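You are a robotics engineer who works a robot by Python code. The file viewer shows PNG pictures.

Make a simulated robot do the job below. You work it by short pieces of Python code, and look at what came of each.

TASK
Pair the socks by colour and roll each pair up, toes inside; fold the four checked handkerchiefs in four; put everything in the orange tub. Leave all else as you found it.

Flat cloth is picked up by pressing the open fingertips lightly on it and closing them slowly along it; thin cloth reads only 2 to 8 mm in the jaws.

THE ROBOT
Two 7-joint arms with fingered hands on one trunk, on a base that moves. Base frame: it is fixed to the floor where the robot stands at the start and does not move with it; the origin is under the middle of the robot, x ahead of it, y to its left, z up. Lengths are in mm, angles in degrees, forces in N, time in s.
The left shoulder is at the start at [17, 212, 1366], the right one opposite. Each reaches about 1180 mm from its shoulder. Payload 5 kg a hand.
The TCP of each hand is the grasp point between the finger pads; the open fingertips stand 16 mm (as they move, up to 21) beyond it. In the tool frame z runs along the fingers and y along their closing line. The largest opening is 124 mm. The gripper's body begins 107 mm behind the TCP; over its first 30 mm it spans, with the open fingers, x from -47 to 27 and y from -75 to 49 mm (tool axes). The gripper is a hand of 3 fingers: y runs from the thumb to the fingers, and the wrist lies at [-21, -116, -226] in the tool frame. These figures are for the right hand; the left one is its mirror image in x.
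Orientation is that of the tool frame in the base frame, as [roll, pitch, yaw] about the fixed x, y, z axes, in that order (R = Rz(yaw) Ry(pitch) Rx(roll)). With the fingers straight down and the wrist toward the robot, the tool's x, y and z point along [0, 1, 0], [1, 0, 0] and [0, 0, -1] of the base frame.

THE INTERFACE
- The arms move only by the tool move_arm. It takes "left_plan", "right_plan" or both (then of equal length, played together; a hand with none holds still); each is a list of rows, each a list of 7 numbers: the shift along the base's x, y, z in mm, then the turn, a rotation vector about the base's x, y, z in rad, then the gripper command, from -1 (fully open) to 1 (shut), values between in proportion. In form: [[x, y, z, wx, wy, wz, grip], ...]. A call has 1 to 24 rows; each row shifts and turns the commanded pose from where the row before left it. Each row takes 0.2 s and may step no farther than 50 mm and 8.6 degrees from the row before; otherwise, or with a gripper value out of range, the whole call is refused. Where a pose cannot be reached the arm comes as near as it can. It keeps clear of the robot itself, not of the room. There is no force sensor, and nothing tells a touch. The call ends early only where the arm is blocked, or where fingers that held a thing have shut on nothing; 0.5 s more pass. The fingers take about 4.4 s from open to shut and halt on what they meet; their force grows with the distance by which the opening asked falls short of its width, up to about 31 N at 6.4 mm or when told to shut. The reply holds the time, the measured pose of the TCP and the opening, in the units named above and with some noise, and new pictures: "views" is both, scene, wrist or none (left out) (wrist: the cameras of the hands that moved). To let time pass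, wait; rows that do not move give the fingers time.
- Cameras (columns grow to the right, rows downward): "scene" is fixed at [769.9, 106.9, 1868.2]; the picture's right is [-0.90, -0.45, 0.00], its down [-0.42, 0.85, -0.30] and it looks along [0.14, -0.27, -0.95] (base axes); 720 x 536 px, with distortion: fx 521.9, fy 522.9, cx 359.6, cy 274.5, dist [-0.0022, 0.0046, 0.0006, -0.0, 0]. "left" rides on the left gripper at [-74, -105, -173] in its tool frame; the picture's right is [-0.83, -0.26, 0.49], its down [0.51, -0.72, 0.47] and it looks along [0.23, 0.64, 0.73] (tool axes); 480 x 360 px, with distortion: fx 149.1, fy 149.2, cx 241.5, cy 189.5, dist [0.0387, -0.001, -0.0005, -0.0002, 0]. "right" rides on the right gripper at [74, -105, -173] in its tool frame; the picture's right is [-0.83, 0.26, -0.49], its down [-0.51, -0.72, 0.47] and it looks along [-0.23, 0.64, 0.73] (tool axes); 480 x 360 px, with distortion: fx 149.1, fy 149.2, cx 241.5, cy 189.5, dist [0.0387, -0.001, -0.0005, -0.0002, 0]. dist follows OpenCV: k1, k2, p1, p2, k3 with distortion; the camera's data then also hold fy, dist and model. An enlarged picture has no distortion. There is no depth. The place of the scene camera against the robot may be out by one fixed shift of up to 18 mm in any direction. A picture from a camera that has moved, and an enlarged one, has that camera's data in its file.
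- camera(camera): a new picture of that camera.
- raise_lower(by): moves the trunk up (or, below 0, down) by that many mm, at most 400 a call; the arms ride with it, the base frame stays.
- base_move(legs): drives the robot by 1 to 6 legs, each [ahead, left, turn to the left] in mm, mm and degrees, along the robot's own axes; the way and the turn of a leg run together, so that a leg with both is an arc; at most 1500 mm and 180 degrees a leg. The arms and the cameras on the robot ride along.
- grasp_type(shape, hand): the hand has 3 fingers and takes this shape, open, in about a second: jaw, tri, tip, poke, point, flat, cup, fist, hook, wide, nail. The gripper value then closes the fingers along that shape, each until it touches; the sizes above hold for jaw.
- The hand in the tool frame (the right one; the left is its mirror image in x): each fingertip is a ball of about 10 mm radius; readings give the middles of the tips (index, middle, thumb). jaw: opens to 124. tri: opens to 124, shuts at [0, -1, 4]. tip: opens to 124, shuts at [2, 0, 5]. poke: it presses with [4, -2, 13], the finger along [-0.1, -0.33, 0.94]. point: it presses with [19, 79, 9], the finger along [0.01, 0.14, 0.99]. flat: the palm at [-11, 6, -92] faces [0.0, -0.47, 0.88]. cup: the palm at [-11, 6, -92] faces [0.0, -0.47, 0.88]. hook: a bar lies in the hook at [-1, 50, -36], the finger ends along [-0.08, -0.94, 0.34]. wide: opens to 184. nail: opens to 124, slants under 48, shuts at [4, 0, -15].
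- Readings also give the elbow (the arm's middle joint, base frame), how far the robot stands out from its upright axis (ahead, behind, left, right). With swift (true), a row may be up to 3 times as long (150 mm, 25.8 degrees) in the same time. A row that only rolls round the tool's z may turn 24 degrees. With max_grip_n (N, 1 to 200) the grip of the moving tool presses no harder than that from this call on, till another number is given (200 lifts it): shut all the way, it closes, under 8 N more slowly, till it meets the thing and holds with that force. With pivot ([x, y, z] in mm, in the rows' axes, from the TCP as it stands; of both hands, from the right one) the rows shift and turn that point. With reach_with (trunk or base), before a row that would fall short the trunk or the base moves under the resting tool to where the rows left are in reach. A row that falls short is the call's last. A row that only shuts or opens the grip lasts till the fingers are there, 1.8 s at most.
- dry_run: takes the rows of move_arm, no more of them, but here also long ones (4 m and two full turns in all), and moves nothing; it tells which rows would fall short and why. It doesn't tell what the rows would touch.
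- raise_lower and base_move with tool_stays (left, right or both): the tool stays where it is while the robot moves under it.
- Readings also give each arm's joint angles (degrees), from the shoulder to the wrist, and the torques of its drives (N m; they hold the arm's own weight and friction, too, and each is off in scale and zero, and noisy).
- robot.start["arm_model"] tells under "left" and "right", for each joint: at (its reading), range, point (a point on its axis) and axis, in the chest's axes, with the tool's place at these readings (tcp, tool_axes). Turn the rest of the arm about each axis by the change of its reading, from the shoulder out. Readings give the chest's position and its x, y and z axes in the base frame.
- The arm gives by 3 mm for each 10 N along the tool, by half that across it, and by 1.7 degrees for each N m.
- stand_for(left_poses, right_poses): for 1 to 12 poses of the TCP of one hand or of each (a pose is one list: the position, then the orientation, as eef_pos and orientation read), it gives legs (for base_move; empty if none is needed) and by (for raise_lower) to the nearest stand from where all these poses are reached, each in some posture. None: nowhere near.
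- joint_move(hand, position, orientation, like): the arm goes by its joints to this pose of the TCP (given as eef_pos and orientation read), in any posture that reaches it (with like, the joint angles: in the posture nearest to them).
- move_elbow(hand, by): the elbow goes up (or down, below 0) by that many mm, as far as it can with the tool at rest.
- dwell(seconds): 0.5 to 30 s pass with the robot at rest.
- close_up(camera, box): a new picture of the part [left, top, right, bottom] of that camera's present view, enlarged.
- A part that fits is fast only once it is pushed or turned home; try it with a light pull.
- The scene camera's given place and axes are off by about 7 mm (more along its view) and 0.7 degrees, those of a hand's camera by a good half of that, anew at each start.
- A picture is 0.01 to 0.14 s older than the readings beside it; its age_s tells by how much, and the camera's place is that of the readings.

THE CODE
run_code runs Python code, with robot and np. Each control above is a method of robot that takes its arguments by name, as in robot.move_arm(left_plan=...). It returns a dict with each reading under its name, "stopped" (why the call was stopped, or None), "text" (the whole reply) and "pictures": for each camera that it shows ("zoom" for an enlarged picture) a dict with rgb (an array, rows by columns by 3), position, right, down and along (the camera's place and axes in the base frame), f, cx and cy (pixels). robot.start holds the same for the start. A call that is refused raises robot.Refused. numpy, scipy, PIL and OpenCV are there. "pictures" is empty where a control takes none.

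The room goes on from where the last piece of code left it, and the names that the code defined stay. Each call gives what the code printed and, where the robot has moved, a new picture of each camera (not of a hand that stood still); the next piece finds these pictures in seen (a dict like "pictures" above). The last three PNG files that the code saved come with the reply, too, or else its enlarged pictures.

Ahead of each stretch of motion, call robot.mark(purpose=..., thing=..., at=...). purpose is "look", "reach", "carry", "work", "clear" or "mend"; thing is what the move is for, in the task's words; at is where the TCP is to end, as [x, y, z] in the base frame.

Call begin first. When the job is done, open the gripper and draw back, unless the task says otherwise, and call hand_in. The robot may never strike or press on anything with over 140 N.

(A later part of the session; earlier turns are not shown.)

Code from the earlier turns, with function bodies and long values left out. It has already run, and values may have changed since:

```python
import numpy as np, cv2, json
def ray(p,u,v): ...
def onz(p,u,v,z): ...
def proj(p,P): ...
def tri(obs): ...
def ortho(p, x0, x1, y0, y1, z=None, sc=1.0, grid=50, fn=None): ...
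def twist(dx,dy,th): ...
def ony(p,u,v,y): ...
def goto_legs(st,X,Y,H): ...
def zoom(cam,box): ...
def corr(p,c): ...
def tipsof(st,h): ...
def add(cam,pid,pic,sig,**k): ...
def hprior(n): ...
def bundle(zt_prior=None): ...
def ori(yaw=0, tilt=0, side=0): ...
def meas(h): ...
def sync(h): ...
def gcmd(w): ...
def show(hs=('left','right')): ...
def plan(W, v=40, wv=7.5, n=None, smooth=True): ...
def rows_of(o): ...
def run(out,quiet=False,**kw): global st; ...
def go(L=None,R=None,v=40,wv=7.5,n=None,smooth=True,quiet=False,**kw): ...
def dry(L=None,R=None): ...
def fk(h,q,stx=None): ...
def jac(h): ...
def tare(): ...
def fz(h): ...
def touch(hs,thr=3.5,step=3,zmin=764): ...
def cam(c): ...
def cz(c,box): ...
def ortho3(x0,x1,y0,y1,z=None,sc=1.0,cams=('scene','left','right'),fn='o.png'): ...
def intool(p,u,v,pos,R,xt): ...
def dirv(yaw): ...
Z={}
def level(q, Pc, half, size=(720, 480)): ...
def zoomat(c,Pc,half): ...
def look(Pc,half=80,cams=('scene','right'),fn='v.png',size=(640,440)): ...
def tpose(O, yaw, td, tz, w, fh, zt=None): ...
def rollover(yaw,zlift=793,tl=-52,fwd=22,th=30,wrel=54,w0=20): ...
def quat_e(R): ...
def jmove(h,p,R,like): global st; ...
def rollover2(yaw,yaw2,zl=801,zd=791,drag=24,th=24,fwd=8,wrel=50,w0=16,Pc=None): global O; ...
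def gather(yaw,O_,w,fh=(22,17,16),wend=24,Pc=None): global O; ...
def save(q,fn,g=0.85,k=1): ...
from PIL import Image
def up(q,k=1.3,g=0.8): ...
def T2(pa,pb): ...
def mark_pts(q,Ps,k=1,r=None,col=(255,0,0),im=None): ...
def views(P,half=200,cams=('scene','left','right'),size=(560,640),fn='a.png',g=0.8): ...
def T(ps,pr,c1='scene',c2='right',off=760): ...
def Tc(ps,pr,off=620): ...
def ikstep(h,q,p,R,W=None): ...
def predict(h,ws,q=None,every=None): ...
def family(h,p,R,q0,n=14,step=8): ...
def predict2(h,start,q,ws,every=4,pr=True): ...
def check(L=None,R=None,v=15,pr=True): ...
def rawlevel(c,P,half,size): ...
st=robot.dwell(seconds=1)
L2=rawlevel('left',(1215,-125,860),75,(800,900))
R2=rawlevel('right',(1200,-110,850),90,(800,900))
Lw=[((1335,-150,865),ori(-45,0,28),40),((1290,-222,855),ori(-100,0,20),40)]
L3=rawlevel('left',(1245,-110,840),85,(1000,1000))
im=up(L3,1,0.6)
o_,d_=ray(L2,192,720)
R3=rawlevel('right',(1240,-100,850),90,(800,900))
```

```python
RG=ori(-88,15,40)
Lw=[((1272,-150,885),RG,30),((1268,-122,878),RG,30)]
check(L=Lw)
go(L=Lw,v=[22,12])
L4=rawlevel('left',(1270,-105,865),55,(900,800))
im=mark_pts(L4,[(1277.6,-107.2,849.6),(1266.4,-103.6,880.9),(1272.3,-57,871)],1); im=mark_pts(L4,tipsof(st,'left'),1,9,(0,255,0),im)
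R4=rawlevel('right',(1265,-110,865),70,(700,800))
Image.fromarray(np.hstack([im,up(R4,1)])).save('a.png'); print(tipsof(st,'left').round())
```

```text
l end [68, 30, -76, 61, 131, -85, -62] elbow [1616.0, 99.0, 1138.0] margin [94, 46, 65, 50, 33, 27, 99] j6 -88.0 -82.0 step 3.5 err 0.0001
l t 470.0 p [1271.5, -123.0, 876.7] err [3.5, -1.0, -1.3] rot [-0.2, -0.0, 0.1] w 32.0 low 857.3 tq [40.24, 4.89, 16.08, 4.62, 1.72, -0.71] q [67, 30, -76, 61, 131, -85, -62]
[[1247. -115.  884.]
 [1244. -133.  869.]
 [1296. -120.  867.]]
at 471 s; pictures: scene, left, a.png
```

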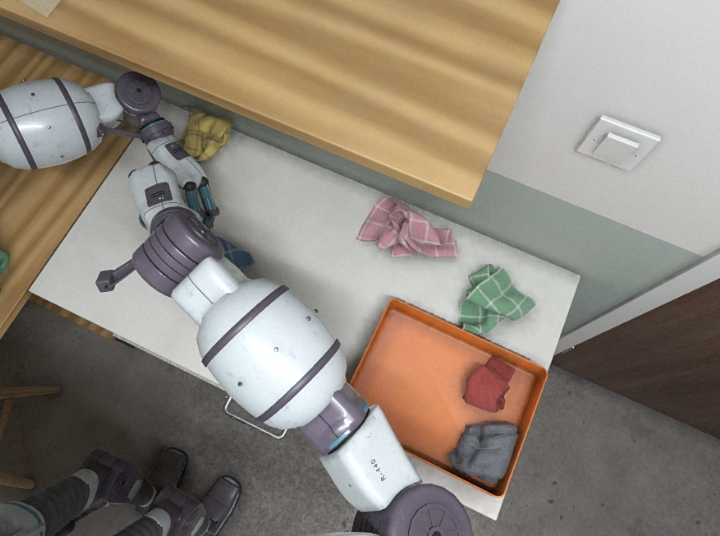

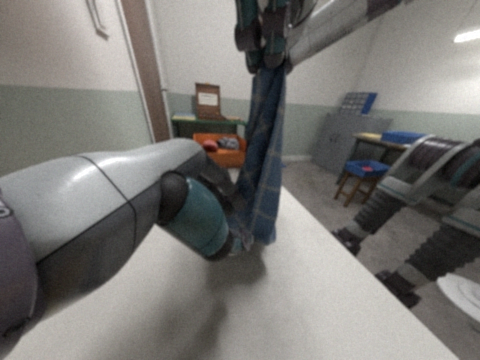

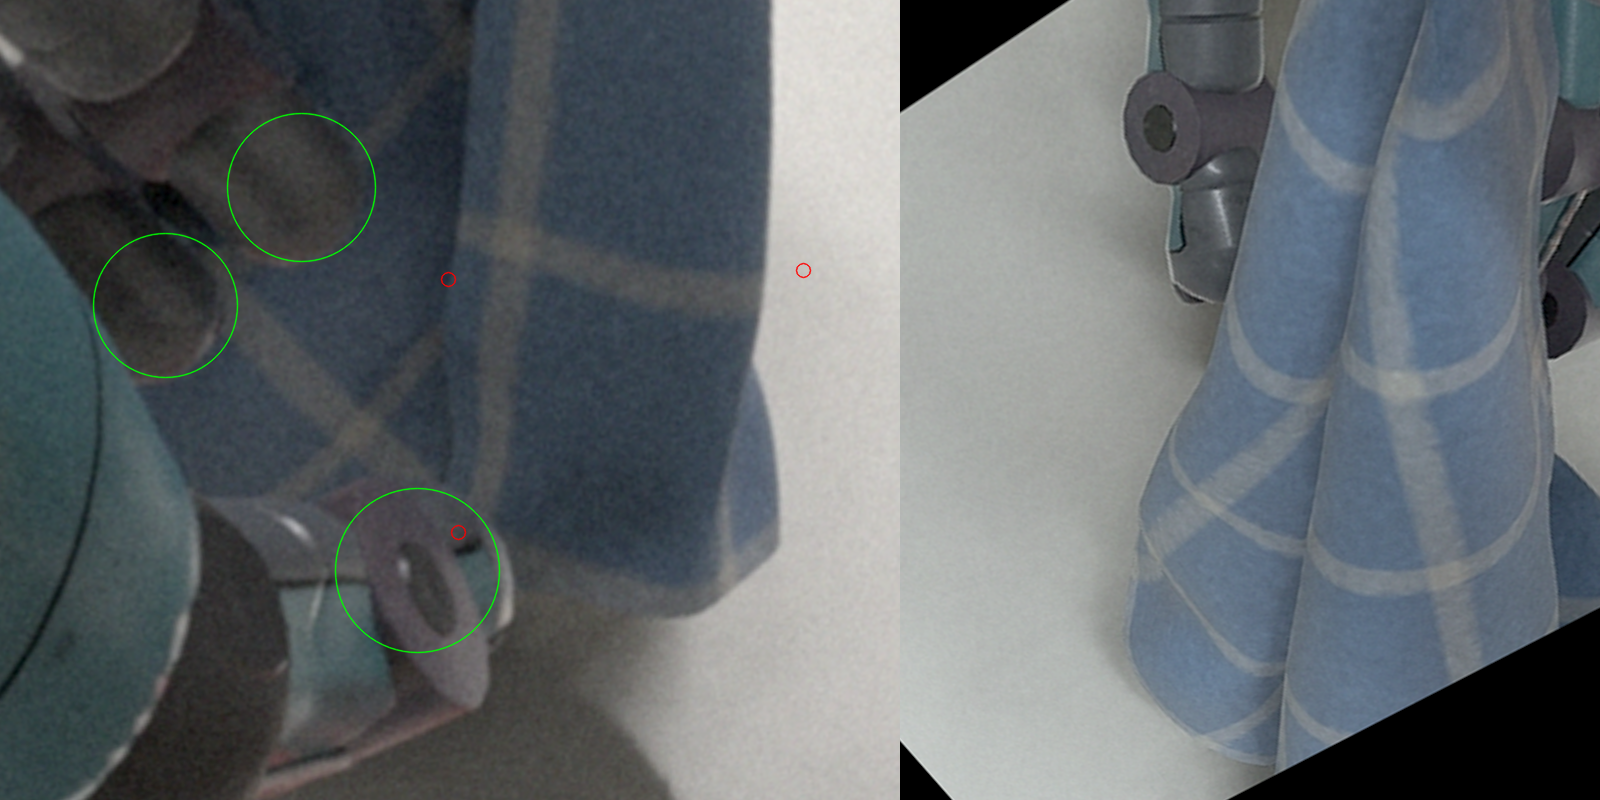

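```python
print(tri([(L3,688,305),(L4,515,245)]),tri([(L3,735,42),(L2,315,378)]))
go(L=[((1268,-90,868),RG,26)],v=9)
L5=rawlevel('left',(1270,-90,865),55,(900,800))
im=mark_pts(L5,[(1277.6,-107.2,849.6),(1266.4,-103.6,880.9)],1); im=mark_pts(L5,tipsof(st,'left'),1,9,(0,255,0),im)
R4=rawlevel('right',(1265,-110,865),70,(700,800))
Image.fromarray(np.hstack([im,up(R4,1)])).save('a.png'); print(tipsof(st,'left').round())
```

```text
(array([1272.5,  -97.8,  891.3]), [np.float64(2.0), np.float64(2.0)]) (array([1265.7,  -85.9,  926.3]), [np.float64(1.6), np.float64(1.6)])
l t 472.6 p [1271.8, -91.3, 866.8] err [3.8, -1.3, -1.2] rot [-0.2, -0.0, 0.1] w 24.5 low 847.1 tq [39.78, 5.13, 16.18, 4.02, 1.62, -0.55] q [66, 33, -77, 67, 131, -81, -61]
[[1250.  -83.  874.]
 [1247. -101.  859.]
 [1294.  -88.  857.]]
at 473 s; pictures: scene, left, a.png
```

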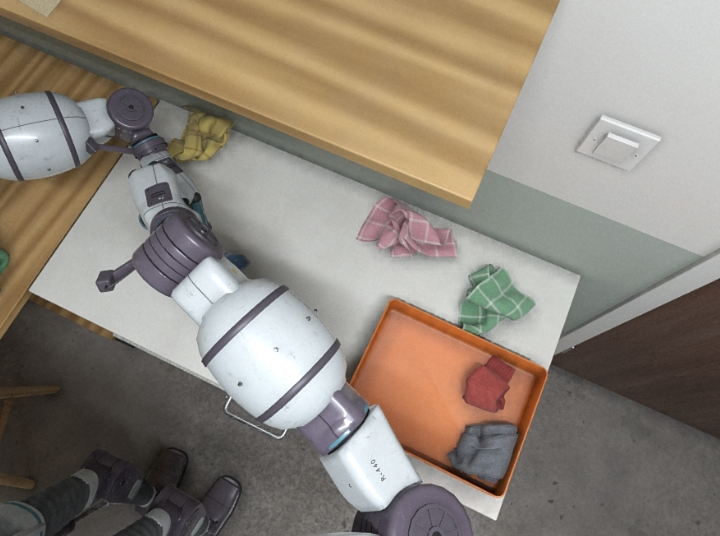

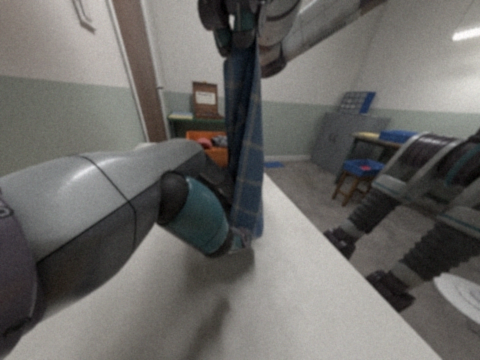

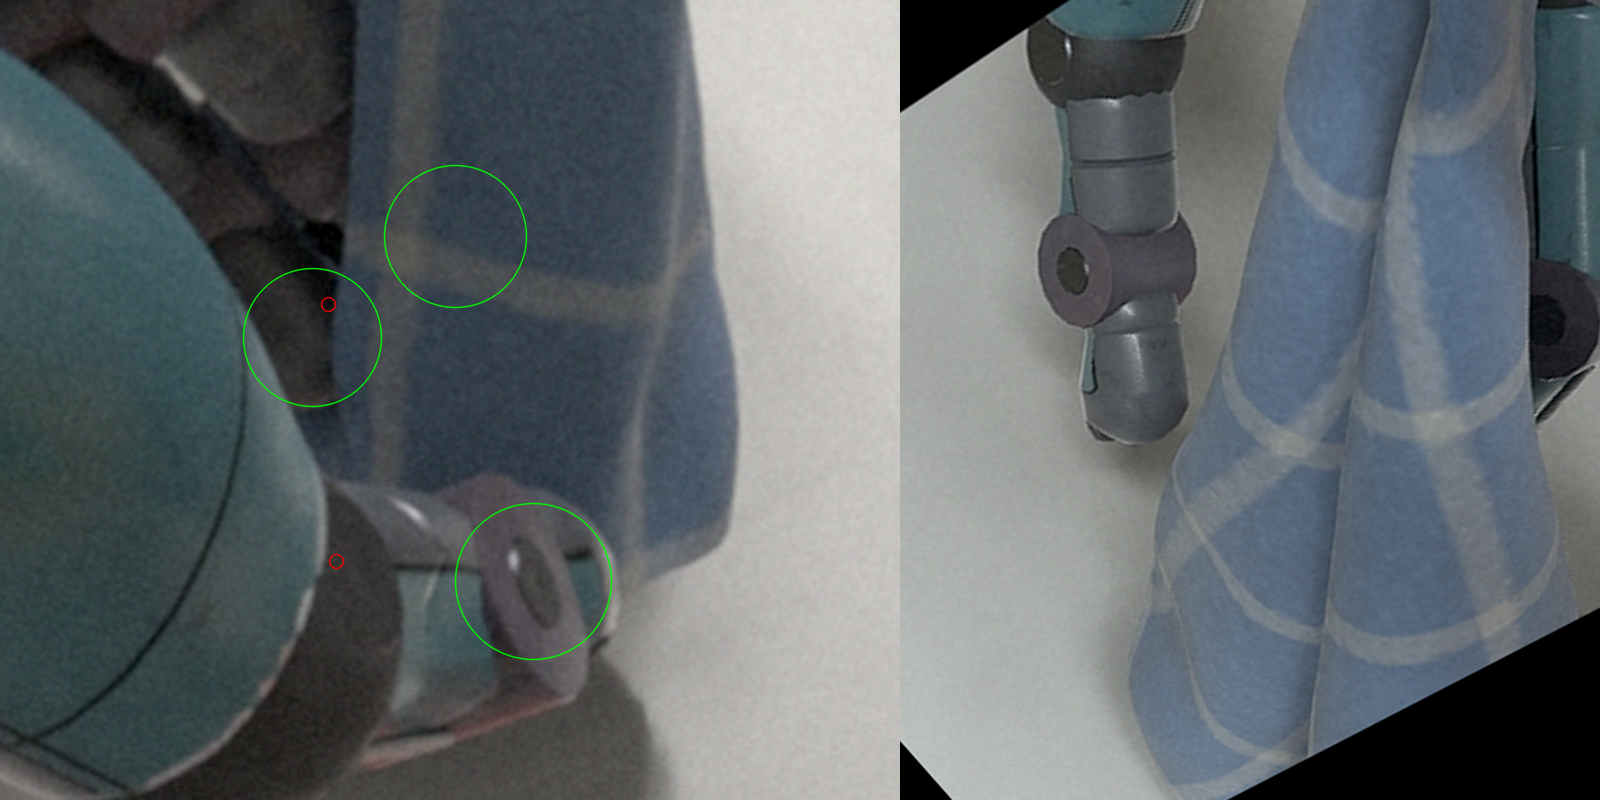

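```python
go(L=[((1268,-91,868),None,0),(None,None,0)],n=[5,2],max_grip_n=16)
print(st['left_fingertips'])
robot.mark(purpose='work',thing='blue handkerchief, stretch it',at=[1302,-10,1050])
Lw=[((1305,-70,930),ori(-55,12,32)),((1300,-10,1050),ori(-5,10,20))]
Rw=[((1150,-65,1060),ori(25,12,-12)),((1078,-10,1050),ori(5,10,-20))]
check(L=Lw,R=Rw)
```

```text
l t 476.9 p [1271.3, -92.0, 866.1] err [3.3, -1.0, -1.9] rot [-0.1, 0.0, 0.1] w 0.0 low 844.0 tq [39.92, 6.68, 15.62, 5.85, 1.61, -0.57] q [66, 33, -77, 67, 131, -81, -61]
[[-10.5, 5.7, 5.8], [14.6, 2.2, 4.9], [-0.5, -9.7, 4.9]]
l end [64, 65, -74, 143, 25, -61, 86] elbow [1828.0, 277.0, 1236.0] margin [96, 56, 58, 1, 33, 34, 86] j6 -81.0 -23.0 step 14.8 err 0.0001
r end [42, 63, -50, 143, 28, -64, 75] elbow [571.0, 317.0, 1172.0] margin [108, 68, 85, 1, 116, 51, 97] j6 -64.0 -55.0 step 2.4 err 0.0
dist 198.0 222.0 222.0
at 477 s; pictures: scene, left
```

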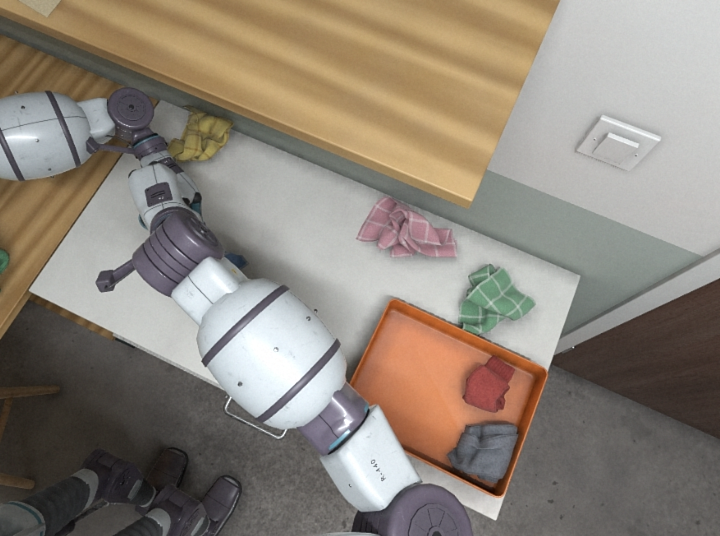

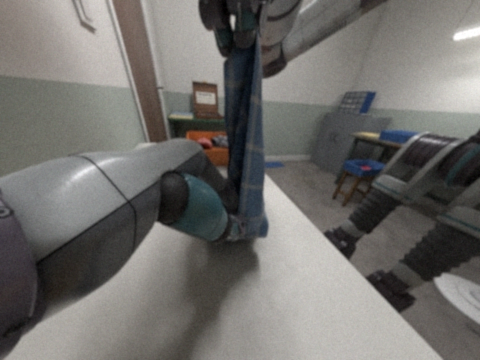

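```python
Lw=[((1305,-70,930),ori(-55,10,32)),((1300,-25,1050),ori(-14,0,22))]
Rw=[((1150,-70,1060),ori(28,8,-12)),((1078,-25,1050),ori(14,0,-22))]
check(L=Lw,R=Rw)
go(L=Lw,R=Rw,v=20,wv=6)
st=robot.dwell(seconds=1)
views((1190,-25,930),190)
```

```text
l end [78, 65, -83, 135, 50, -51, 72] elbow [1828.0, 253.0, 1282.0] margin [92, 56, 59, 9, 33, 34, 100] j6 -81.0 -30.0 step 11.3 err 0.0001
r end [51, 63, -53, 135, 52, -60, 61] elbow [571.0, 287.0, 1197.0] margin [108, 68, 85, 9, 112, 52, 111] j6 -63.0 -55.0 step 1.9 err 0.0
dist 199.0 222.0 222.0
l t 484.6 p [1302.1, -25.5, 1048.8] err [2.1, -0.5, -1.2] rot [-0.2, -0.1, 0.1] w 0.0 low 1028.9 tq [26.05, 9.26, 16.22, 2.61, -1.16, 0.67] q [78, 66, -82, 135, 50, -51, 71]
r t 484.6 p [1076.9, -24.6, 1048.1] err [-1.1, 0.4, -1.9] rot [0.2, -0.1, -0.1] w 0.0 low 1028.6 tq [23.18, 18.31, 16.26, 4.96, -0.54, 0.79] q [52, 63, -52, 135, 52, -60, 61]
at 488 s; pictures: scene, right, left, a.png
```

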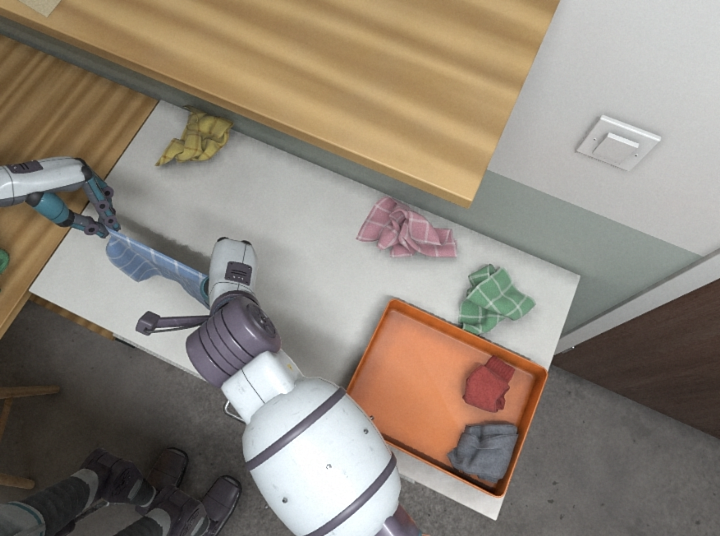

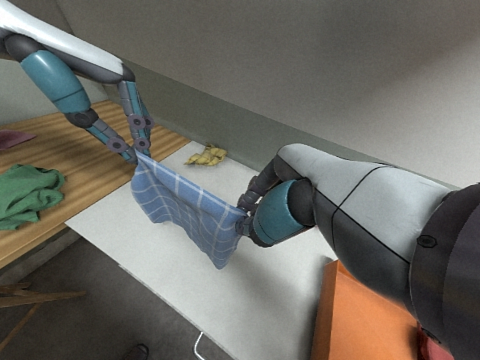

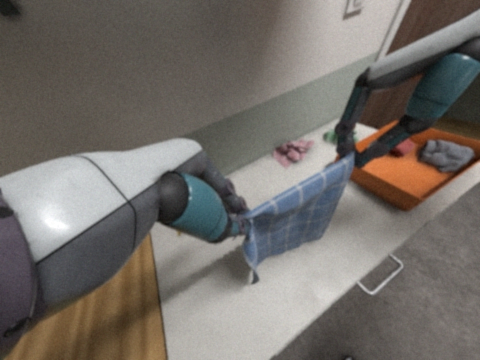

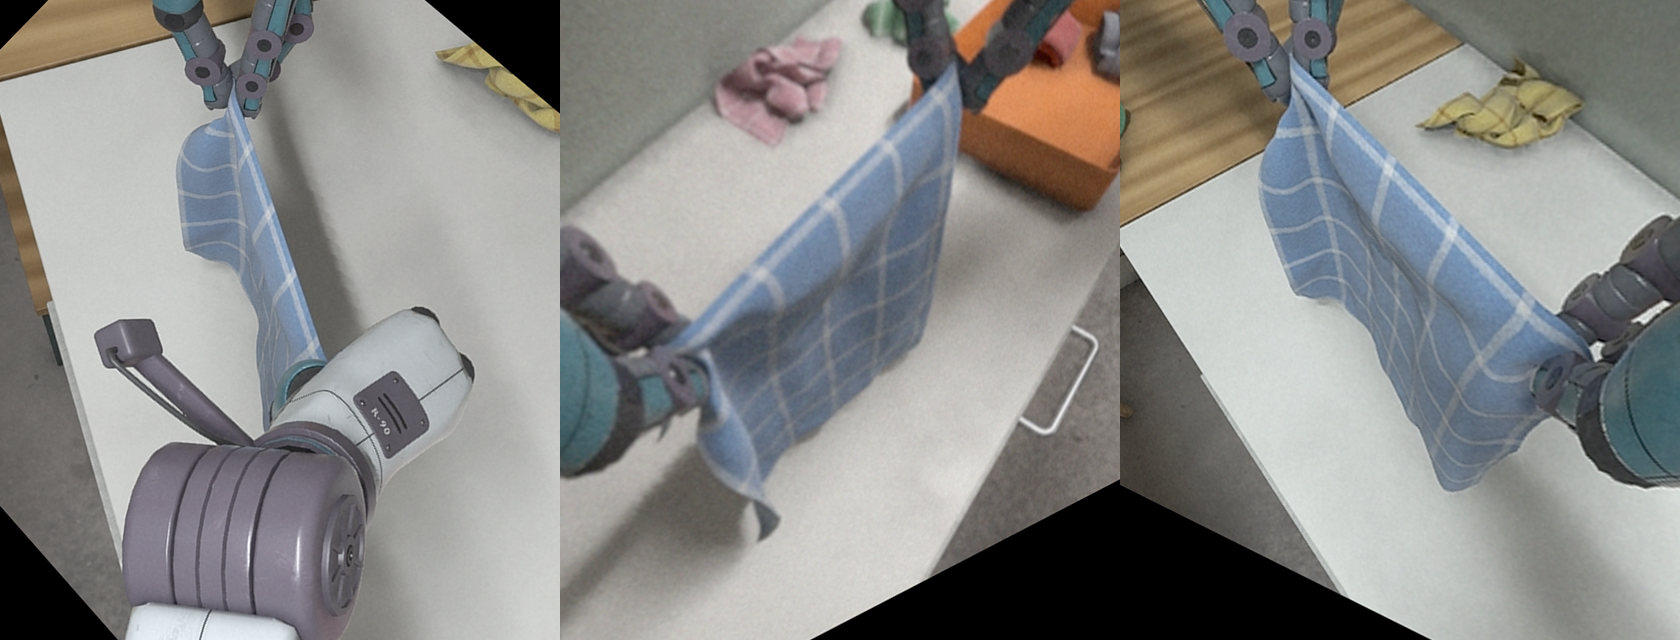

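```python
print(tri([(Z['left'],358,345),(Z['right'],335,490)]),tri([(Z['left'],200,540),(Z['right'],175,292),(Z['scene'],185,248)]))
robot.mark(purpose='work',thing='blue handkerchief, lay it flat',at=[1300,-295,800])
def both(y,z,yaw,tilt,side,xc=1189,d=222,w=None,dl=(0,0,0),dr=(0,0,0)):
    return (np.array([xc+d/2,y,z])+dl,ori(-yaw,tilt,side),w),(np.array([xc-d/2,y,z])+dr,ori(yaw,tilt,-side),w)
def two(ps): return dict(L=[p[0] for p in ps],R=[p[1] for p in ps])
W=two([both(-110,975,10,0,22),both(-225,845,4,-5,20),both(-295,803,0,-10,18)])
check(**W)
go(**W,v=24)
ortho3(1000,1400,-340,40,sc=1.4)
```

```text
(array([1095.7,   -5.1,  771.1]), [np.float64(7.5), np.float64(7.5)]) (array([1326.6,    4.3,  811.5]), [np.float64(1.7), np.float64(6.7), np.float64(7.8)])
l end [73, 36, -88, 78, 58, -42, 59] elbow [1658.0, 102.0, 1179.0] margin [92, 59, 59, 9, 106, 64, 100] j6 -51.0 -41.0 step 3.2 err 0.0
r end [57, 33, -61, 78, 49, -53, 47] elbow [747.0, 149.0, 1091.0] margin [113, 56, 86, 9, 112, 55, 111] j6 -60.0 -52.0 step 3.2 err 0.0
dist 222.0 222.0 222.0
l t 492.3 p [1302.6, -295.7, 802.0] err [2.6, -0.7, -1.0] rot [-0.0, 0.1, -0.1] w 0.0 low 782.7 tq [40.67, 5.71, 18.61, 2.58, -0.51, 1.08] q [73, 36, -88, 77, 58, -42, 58]
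r t 492.3 p [1077.4, -295.0, 802.5] err [-0.6, 0.0, -0.5] rot [-0.1, 0.1, -0.0] w 0.0 low 783.6 tq [38.05, 10.57, 15.14, 8.54, -0.08, 1.26] q [57, 33, -61, 78, 49, -53, 47]
at 494 s; pictures: scene, right, left, o.png
```

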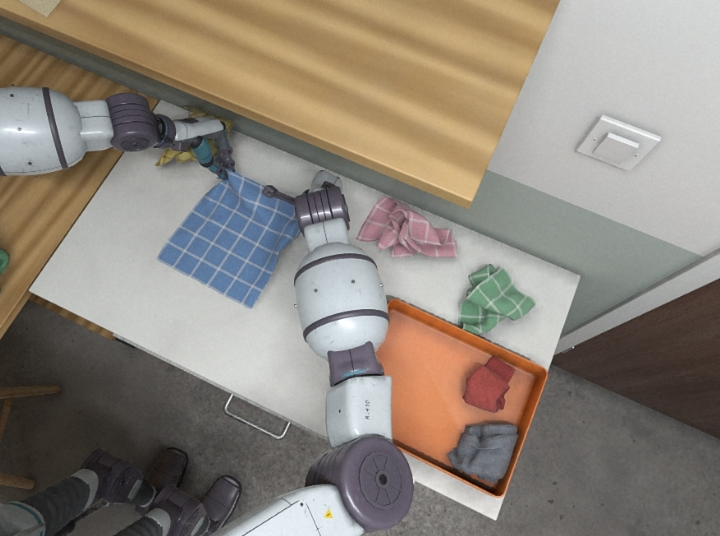

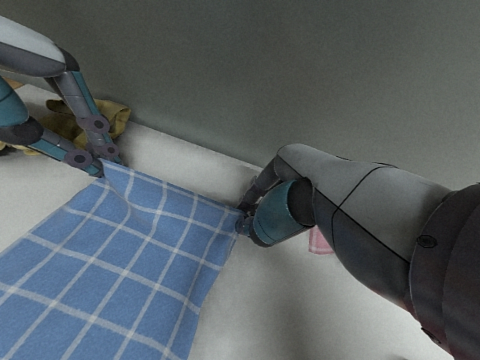

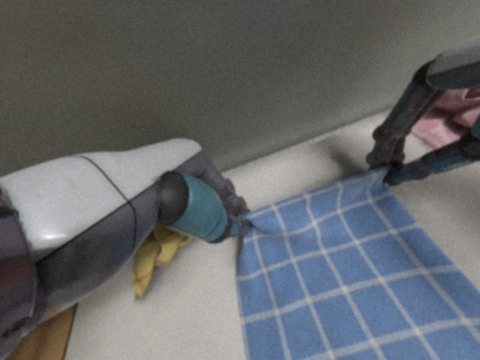

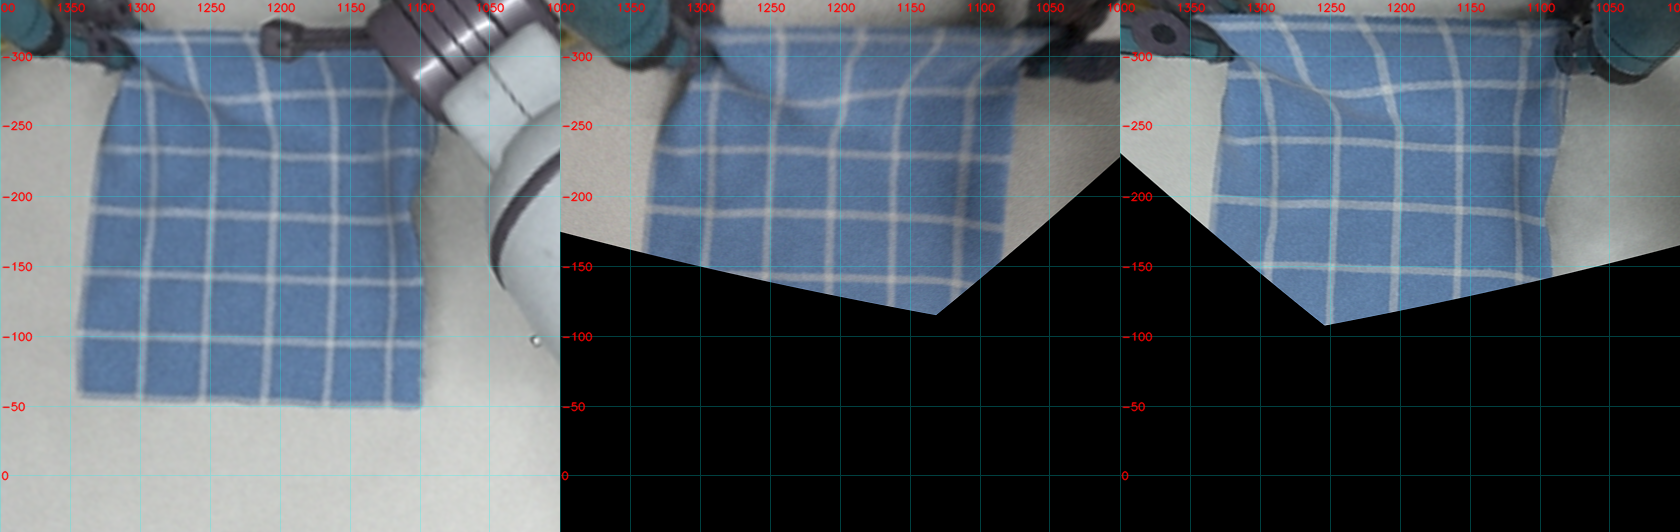

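```python
q=zoomat('scene',np.array([1110,-130,765]),110); im1=ortho(q,1040,1180,-250,-20,z=764,sc=4,grid=20)
q2=zoomat('right',np.array([1090,-230,770]),100); im2=up(q2,1.9)
Image.fromarray(im1).save('a.png'); Image.fromarray(im2).save('b.png')
```

```text
at 499 s; pictures: a.png, b.png
```

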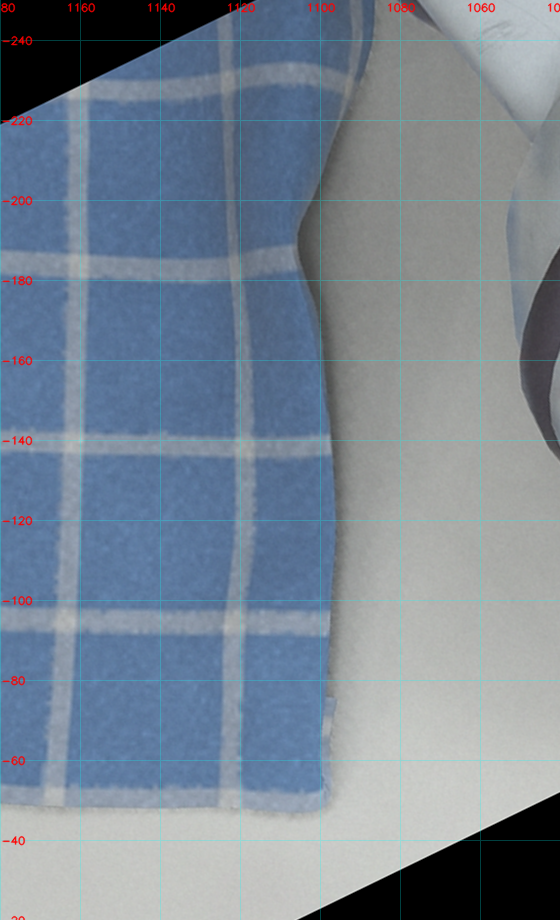

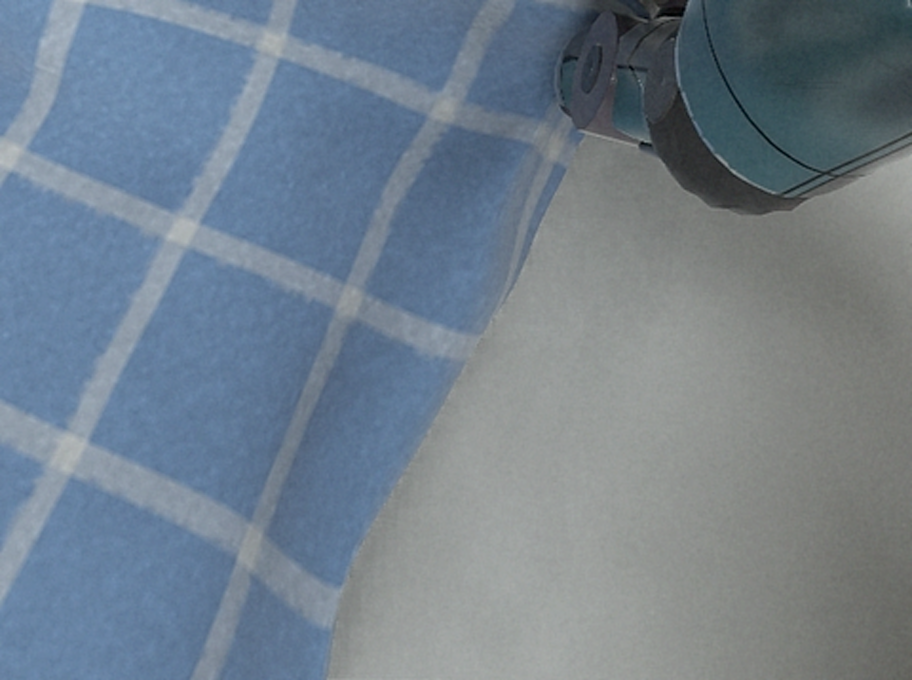

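```python
robot.mark(purpose='work',thing='blue handkerchief, draw the tucked edge out',at=[1360,-285,855])
W=two([both(-288,835,0,-8,18,xc=1215),both(-285,855,0,-5,18,xc=1252)])
go(**W,v=14)
q=zoomat('scene',np.array([1250,-150,765]),190); ortho(q,1060,1440,-300,0,z=764,sc=2.6,grid=20,fn='a.png');
```

```text
l t 500.8 p [1366.1, -286.2, 854.0] err [3.1, -1.2, -1.0] rot [0.2, 0.2, 0.1] w 0.0 low 834.7 tq [40.18, 7.48, 19.09, 4.01, -0.58, 1.04] q [74, 45, -87, 86, 56, -40, 60]
r t 500.8 p [1140.2, -285.5, 853.9] err [-0.8, -0.5, -1.1] rot [0.1, 0.1, -0.0] w 0.0 low 835.1 tq [37.68, 7.74, 16.72, 9.4, -0.27, 1.02] q [58, 32, -61, 87, 40, -57, 56]
at 502 s; pictures: scene, right, left, a.png
```

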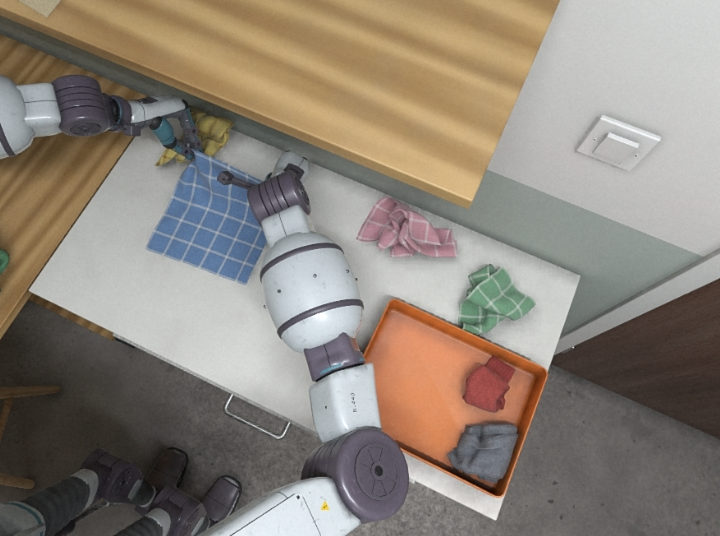

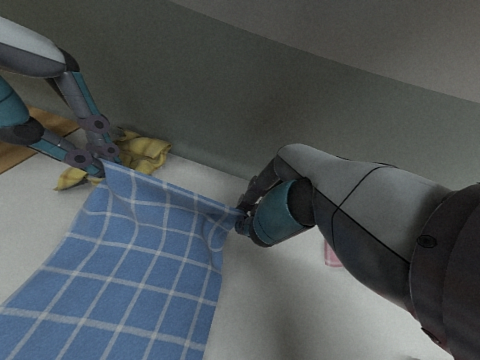

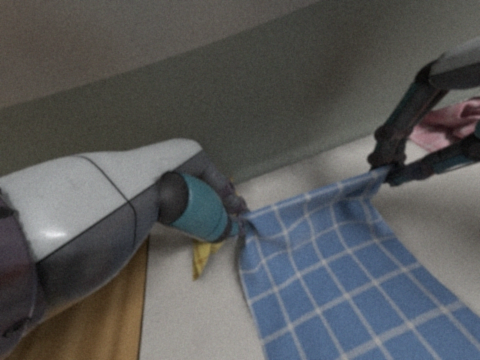

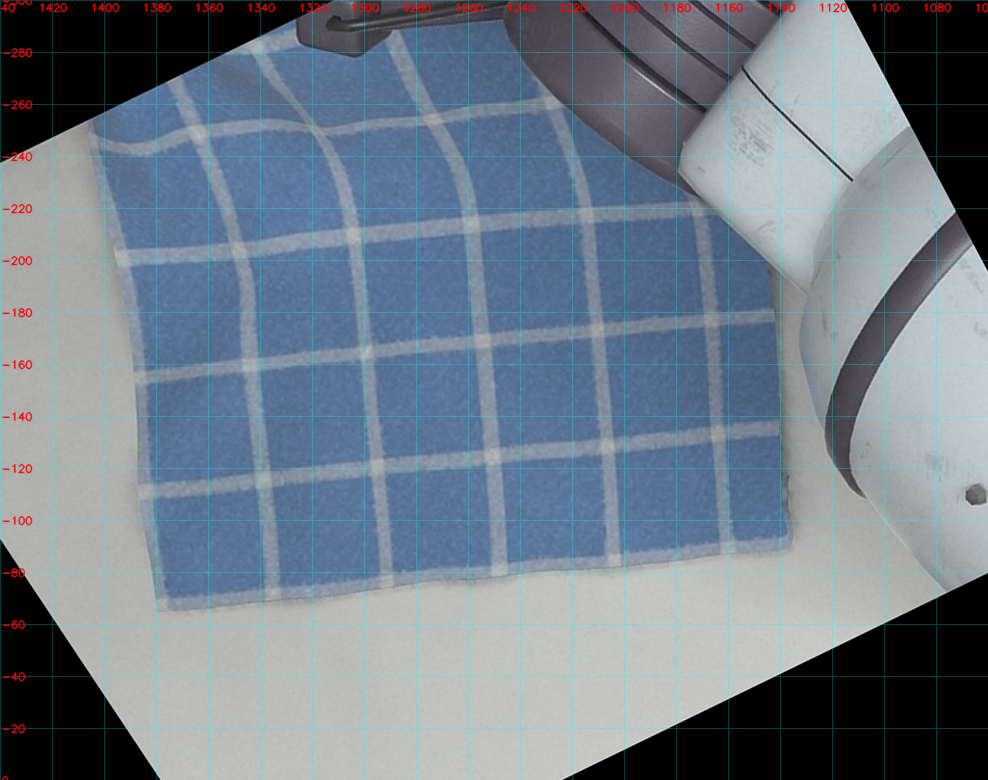

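```python
def pair(c,ang,z,tilt,side=15,yaw=0,d=223,w=None):
    u=np.array([np.cos(np.radians(ang)),np.sin(np.radians(ang)),0]); c=np.array([c[0],c[1],z],float)
    return (c+u*d/2+[-3,0.8,1],ori(ang-yaw,tilt,side),w),(c-u*d/2+[0.8,0,1],ori(ang+yaw,tilt,-side),w)
for tl,yw in [(35,0),(40,0),(35,-10),(25,0)]:
    W=two([pair((1256,-225),4,868,8,d=225),pair((1253,-155),5.6,845,tl*.6,d=225),pair((1248,-100),5.6,795,tl,12,yw,d=225)])
    check(**W)
```

```text
l end [38, 53, -80, 114, -44, -59, 114] elbow [1767.0, 315.0, 1085.0] margin [96, 68, 60, 28, 109, 56, 58] j6 -59.0 -41.0 step 7.3 err 0.0
r end [19, 38, -51, 110, -39, -38, 86] elbow [715.0, 383.0, 977.0] margin [85, 55, 86, 33, 124, 58, 86] j6 -57.0 -38.0 step 8.2 err 0.0
dist 221.0 222.0 221.0
l end [36, 52, -79, 112, -51, -60, 117] elbow [1762.0, 323.0, 1075.0] margin [96, 68, 60, 28, 109, 55, 55] j6 -60.0 -41.0 step 7.3 err 0.0
r end [15, 35, -47, 108, -50, -33, 91] elbow [731.0, 410.0, 962.0] margin [81, 55, 86, 33, 114, 58, 81] j6 -57.0 -33.0 step 10.0 err 0.0001
dist 221.0 222.0 221.0
l end [37, 49, -80, 114, -41, -71, 113] elbow [1744.0, 306.0, 1063.0] margin [96, 68, 60, 28, 109, 44, 59] j6 -71.0 -41.0 step 7.3 err 0.0
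r end [18, 34, -52, 110, -43, -49, 89] elbow [741.0, 385.0, 960.0] margin [84, 55, 86, 32, 121, 58, 83] j6 -57.0 -46.0 step 8.3 err 0.0
dist 221.0 222.0 221.0
l end [43, 54, -81, 116, -27, -57, 107] elbow [1774.0, 296.0, 1107.0] margin [96, 68, 60, 27, 109, 58, 65] j6 -57.0 -41.0 step 7.3 err 0.0
r end [27, 41, -57, 112, -20, -45, 79] elbow [696.0, 336.0, 1005.0] margin [93, 55, 86, 32, 124, 58, 93] j6 -57.0 -45.0 step 5.8 err 0.0
dist 221.0 222.0 221.0
at 502 s; pictures: none, as the robot has not moved
```

```python
robot.mark(purpose='work',thing='blue handkerchief, first fold',at=[1360,-90,785])
W=two([pair((1256,-225),4,866,8,d=226),pair((1253,-160),5.6,845,22,d=226),pair((1249,-115),5.6,803,35,12,d=226)])
go(**W,v=18)
def top(x0,x1,y0,y1,z=765,sc=2.0,cams=('scene','left','right'),fn='a.png',stack='h'):
    ims=[]
    for c in cams:
        P=np.array([(x0+x1)/2,(y0+y1)/2,z]); h=np.hypot(x1-x0,y1-y0)/2
        q=zoomat(c,P,h*(1.2 if c=='scene' else 1.6)); Z[c]=q
        im=ortho(q,x0,x1,y0,y1,z=z,sc=sc,grid=20 if sc>=1.8 else 50); ims.append((255*(im/255.)**0.8).astype(np.uint8))
    Image.fromarray((np.hstack if stack=='h' else np.vstack)(ims)).save(fn)
top(1080,1420,-250,-40,sc=2.2,stack='v')
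```

```text
l t 505.5 p [1361.4, -104.1, 803.5] err [2.9, -0.9, -0.5] rot [0.2, 0.2, -0.1] w 0.0 low 785.4 tq [22.39, 13.6, 13.65, 8.64, -1.84, -0.58] q [38, 53, -78, 113, -42, -57, 113]
r t 505.5 p [1136.2, -125.2, 803.7] err [-1.1, 0.8, -0.3] rot [-0.0, 0.1, -0.3] w 0.0 low 788.1 tq [18.04, 12.03, 11.36, 14.15, -0.66, 0.32] q [20, 37, -50, 109, -36, -38, 84]
at 508 s; pictures: scene, right, left, a.png
```

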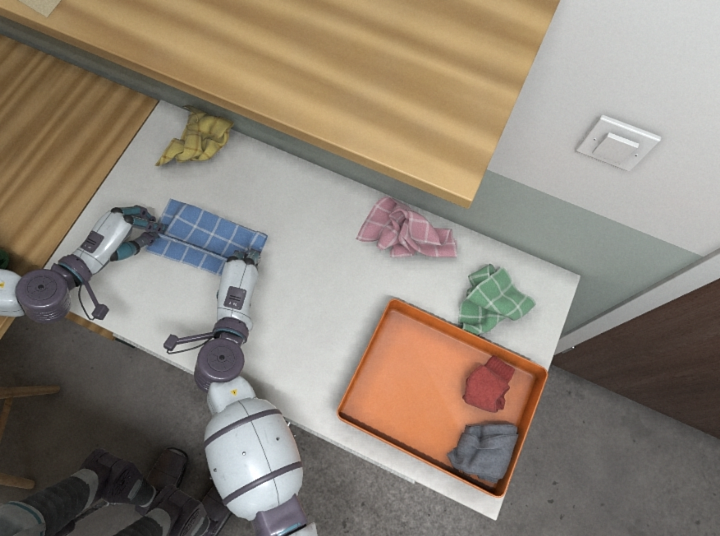

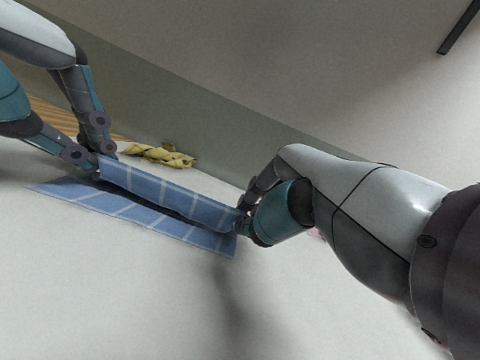

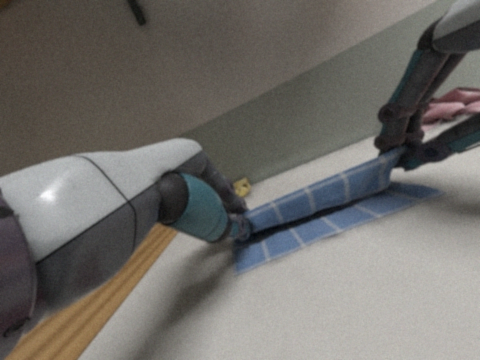

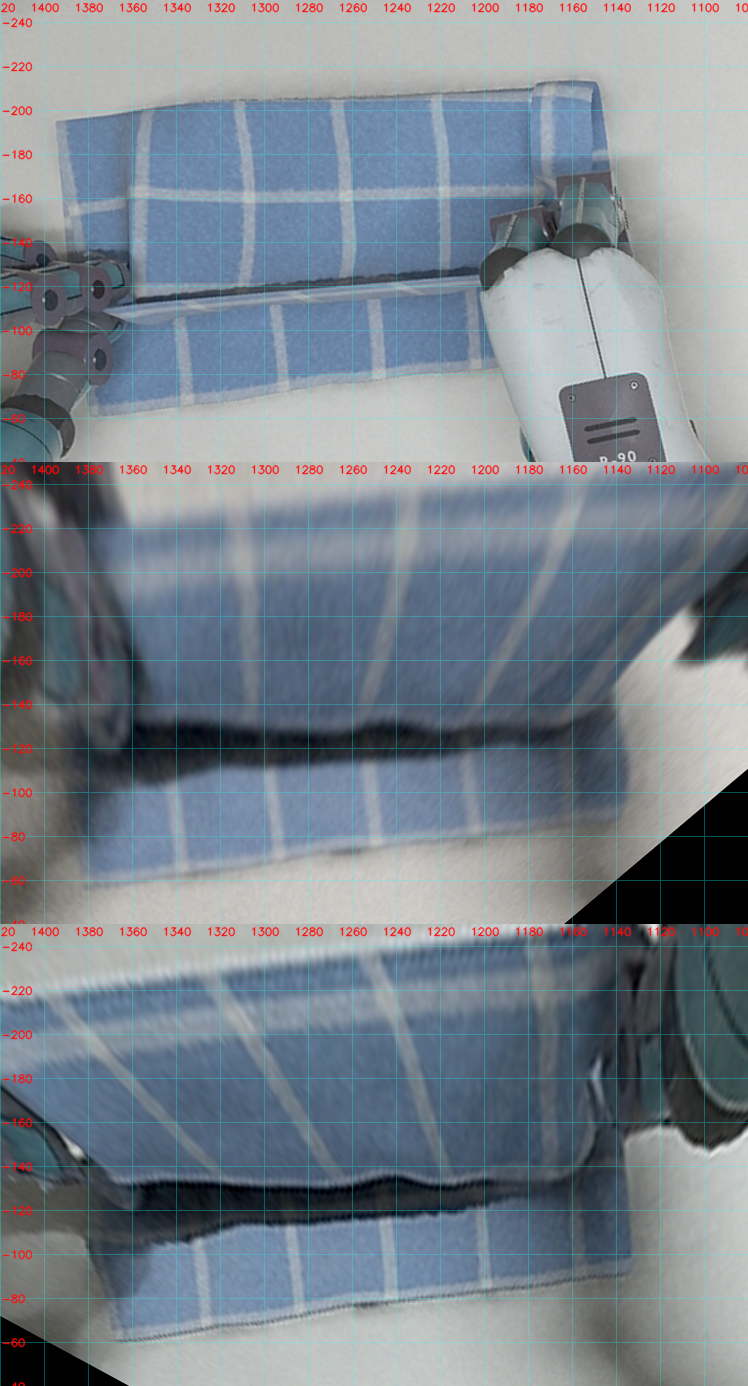

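```python
robot.mark(purpose='mend',thing='blue handkerchief, turn it over to free the curled edge',at=[1345,45,800])
W=two([pair((1245,-130),3,930,15,15,d=226),pair((1230,-205),0,1062,8,18,-8,d=226)])
check(**W)
go(**W,v=26)
views((1230,-205,930),170)
```

```text
l end [73, 55, -72, 119, 35, -64, 82] elbow [1779.0, 193.0, 1236.0] margin [97, 75, 69, 19, 122, 51, 59] j6 -64.0 -55.0 step 5.7 err 0.0001
r end [54, 39, -48, 119, 27, -79, 70] elbow [702.0, 180.0, 1101.0] margin [86, 60, 92, 21, 128, 36, 88] j6 -79.0 -37.0 step 6.2 err 0.0
dist 222.0 222.0 222.0
l t 510.8 p [1343.0, -205.3, 1060.6] err [3.0, -1.1, -2.4] rot [0.4, 0.1, -0.4] w 0.0 low 1041.9 tq [32.66, 10.18, 20.33, 2.56, -1.61, 0.63] q [73, 55, -72, 119, 36, -63, 82]
r t 510.8 p [1117.0, -204.3, 1061.1] err [-0.8, 0.7, -1.9] rot [0.3, 0.1, 0.3] w 0.0 low 1044.1 tq [33.57, 11.75, 16.82, 7.54, -1.16, 0.8] q [54, 40, -48, 119, 27, -78, 70]
at 513 s; pictures: scene, right, left, a.png
```

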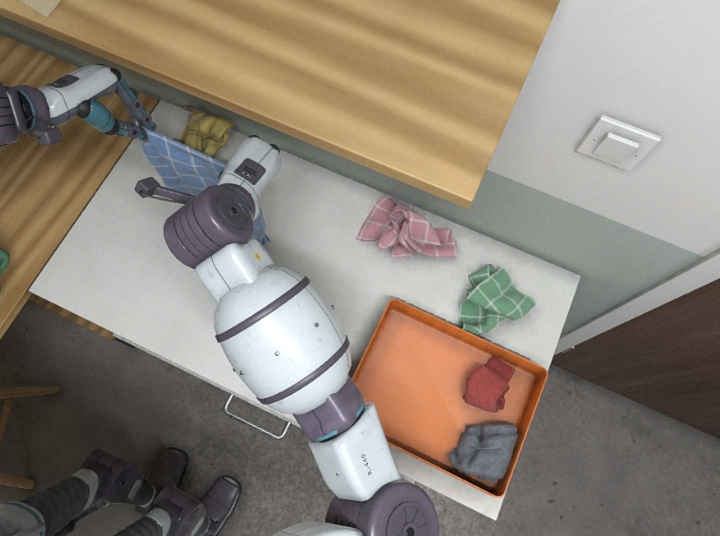

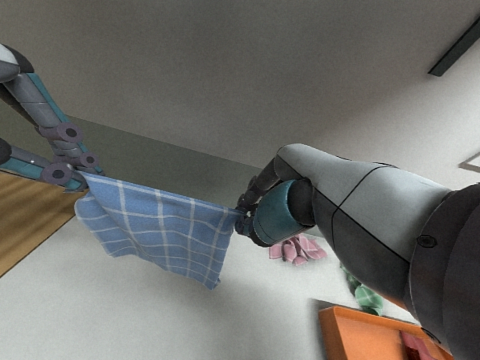

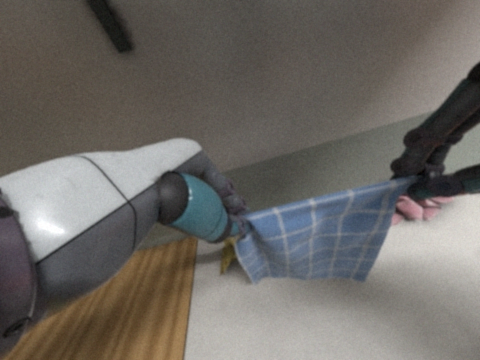

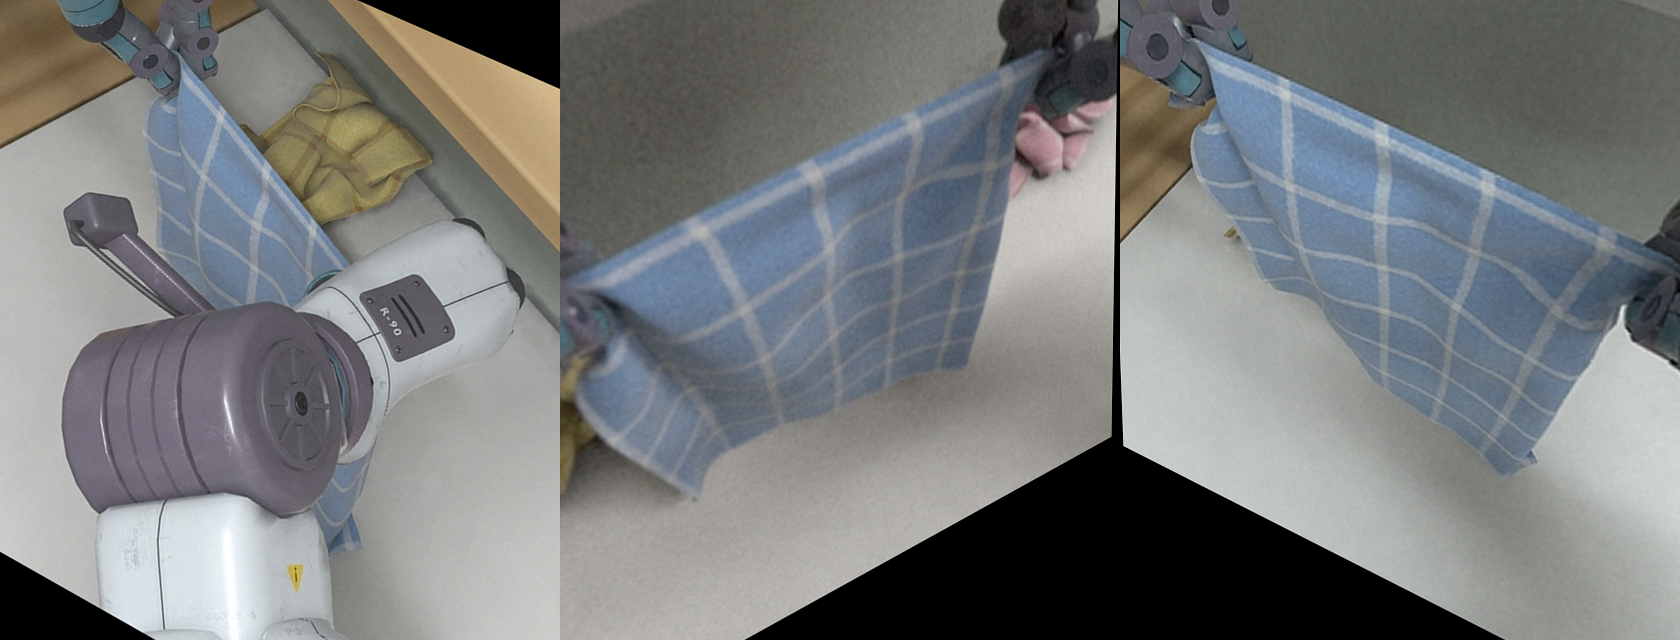

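```python
W=two([pair((1218,-125),0,985,10,18,5,d=226),pair((1195,-10),0,850,14,18,8,d=226),pair((1180,55),0,797,20,16,8,d=226)])
check(**W)
go(**W,v=24)
top(1020,1360,-250,80,sc=2.2,cams=('scene',))
views((1070,-100,770),110,cams=('right','left'),size=(760,600),fn='b.png')
```

```text
l end [31, 58, -78, 127, -30, -49, 101] elbow [1793.0, 360.0, 1101.0] margin [97, 78, 69, 16, 129, 51, 71] j6 -64.0 -46.0 step 4.1 err 0.0
r end [4, 54, -46, 127, -22, -38, 81] elbow [610.0, 472.0, 1064.0] margin [70, 62, 96, 16, 137, 36, 91] j6 -79.0 -38.0 step 4.2 err 0.0
dist 222.0 222.0 222.0
l t 520.9 p [1293.2, 55.6, 798.7] err [3.2, -0.2, 0.7] rot [-0.1, -0.2, -0.1] w 0.0 low 781.5 tq [17.07, 17.71, 10.88, 10.9, -1.63, -0.01] q [31, 58, -78, 127, -30, -48, 101]
r t 520.9 p [1066.2, 56.3, 797.8] err [-1.6, 1.3, -0.2] rot [-0.0, -0.1, -0.2] w 0.0 low 782.2 tq [9.15, 20.24, 9.62, 12.99, -0.65, 0.44] q [3, 54, -45, 127, -22, -38, 81]
at 524 s; pictures: scene, right, left, a.png, b.png
```

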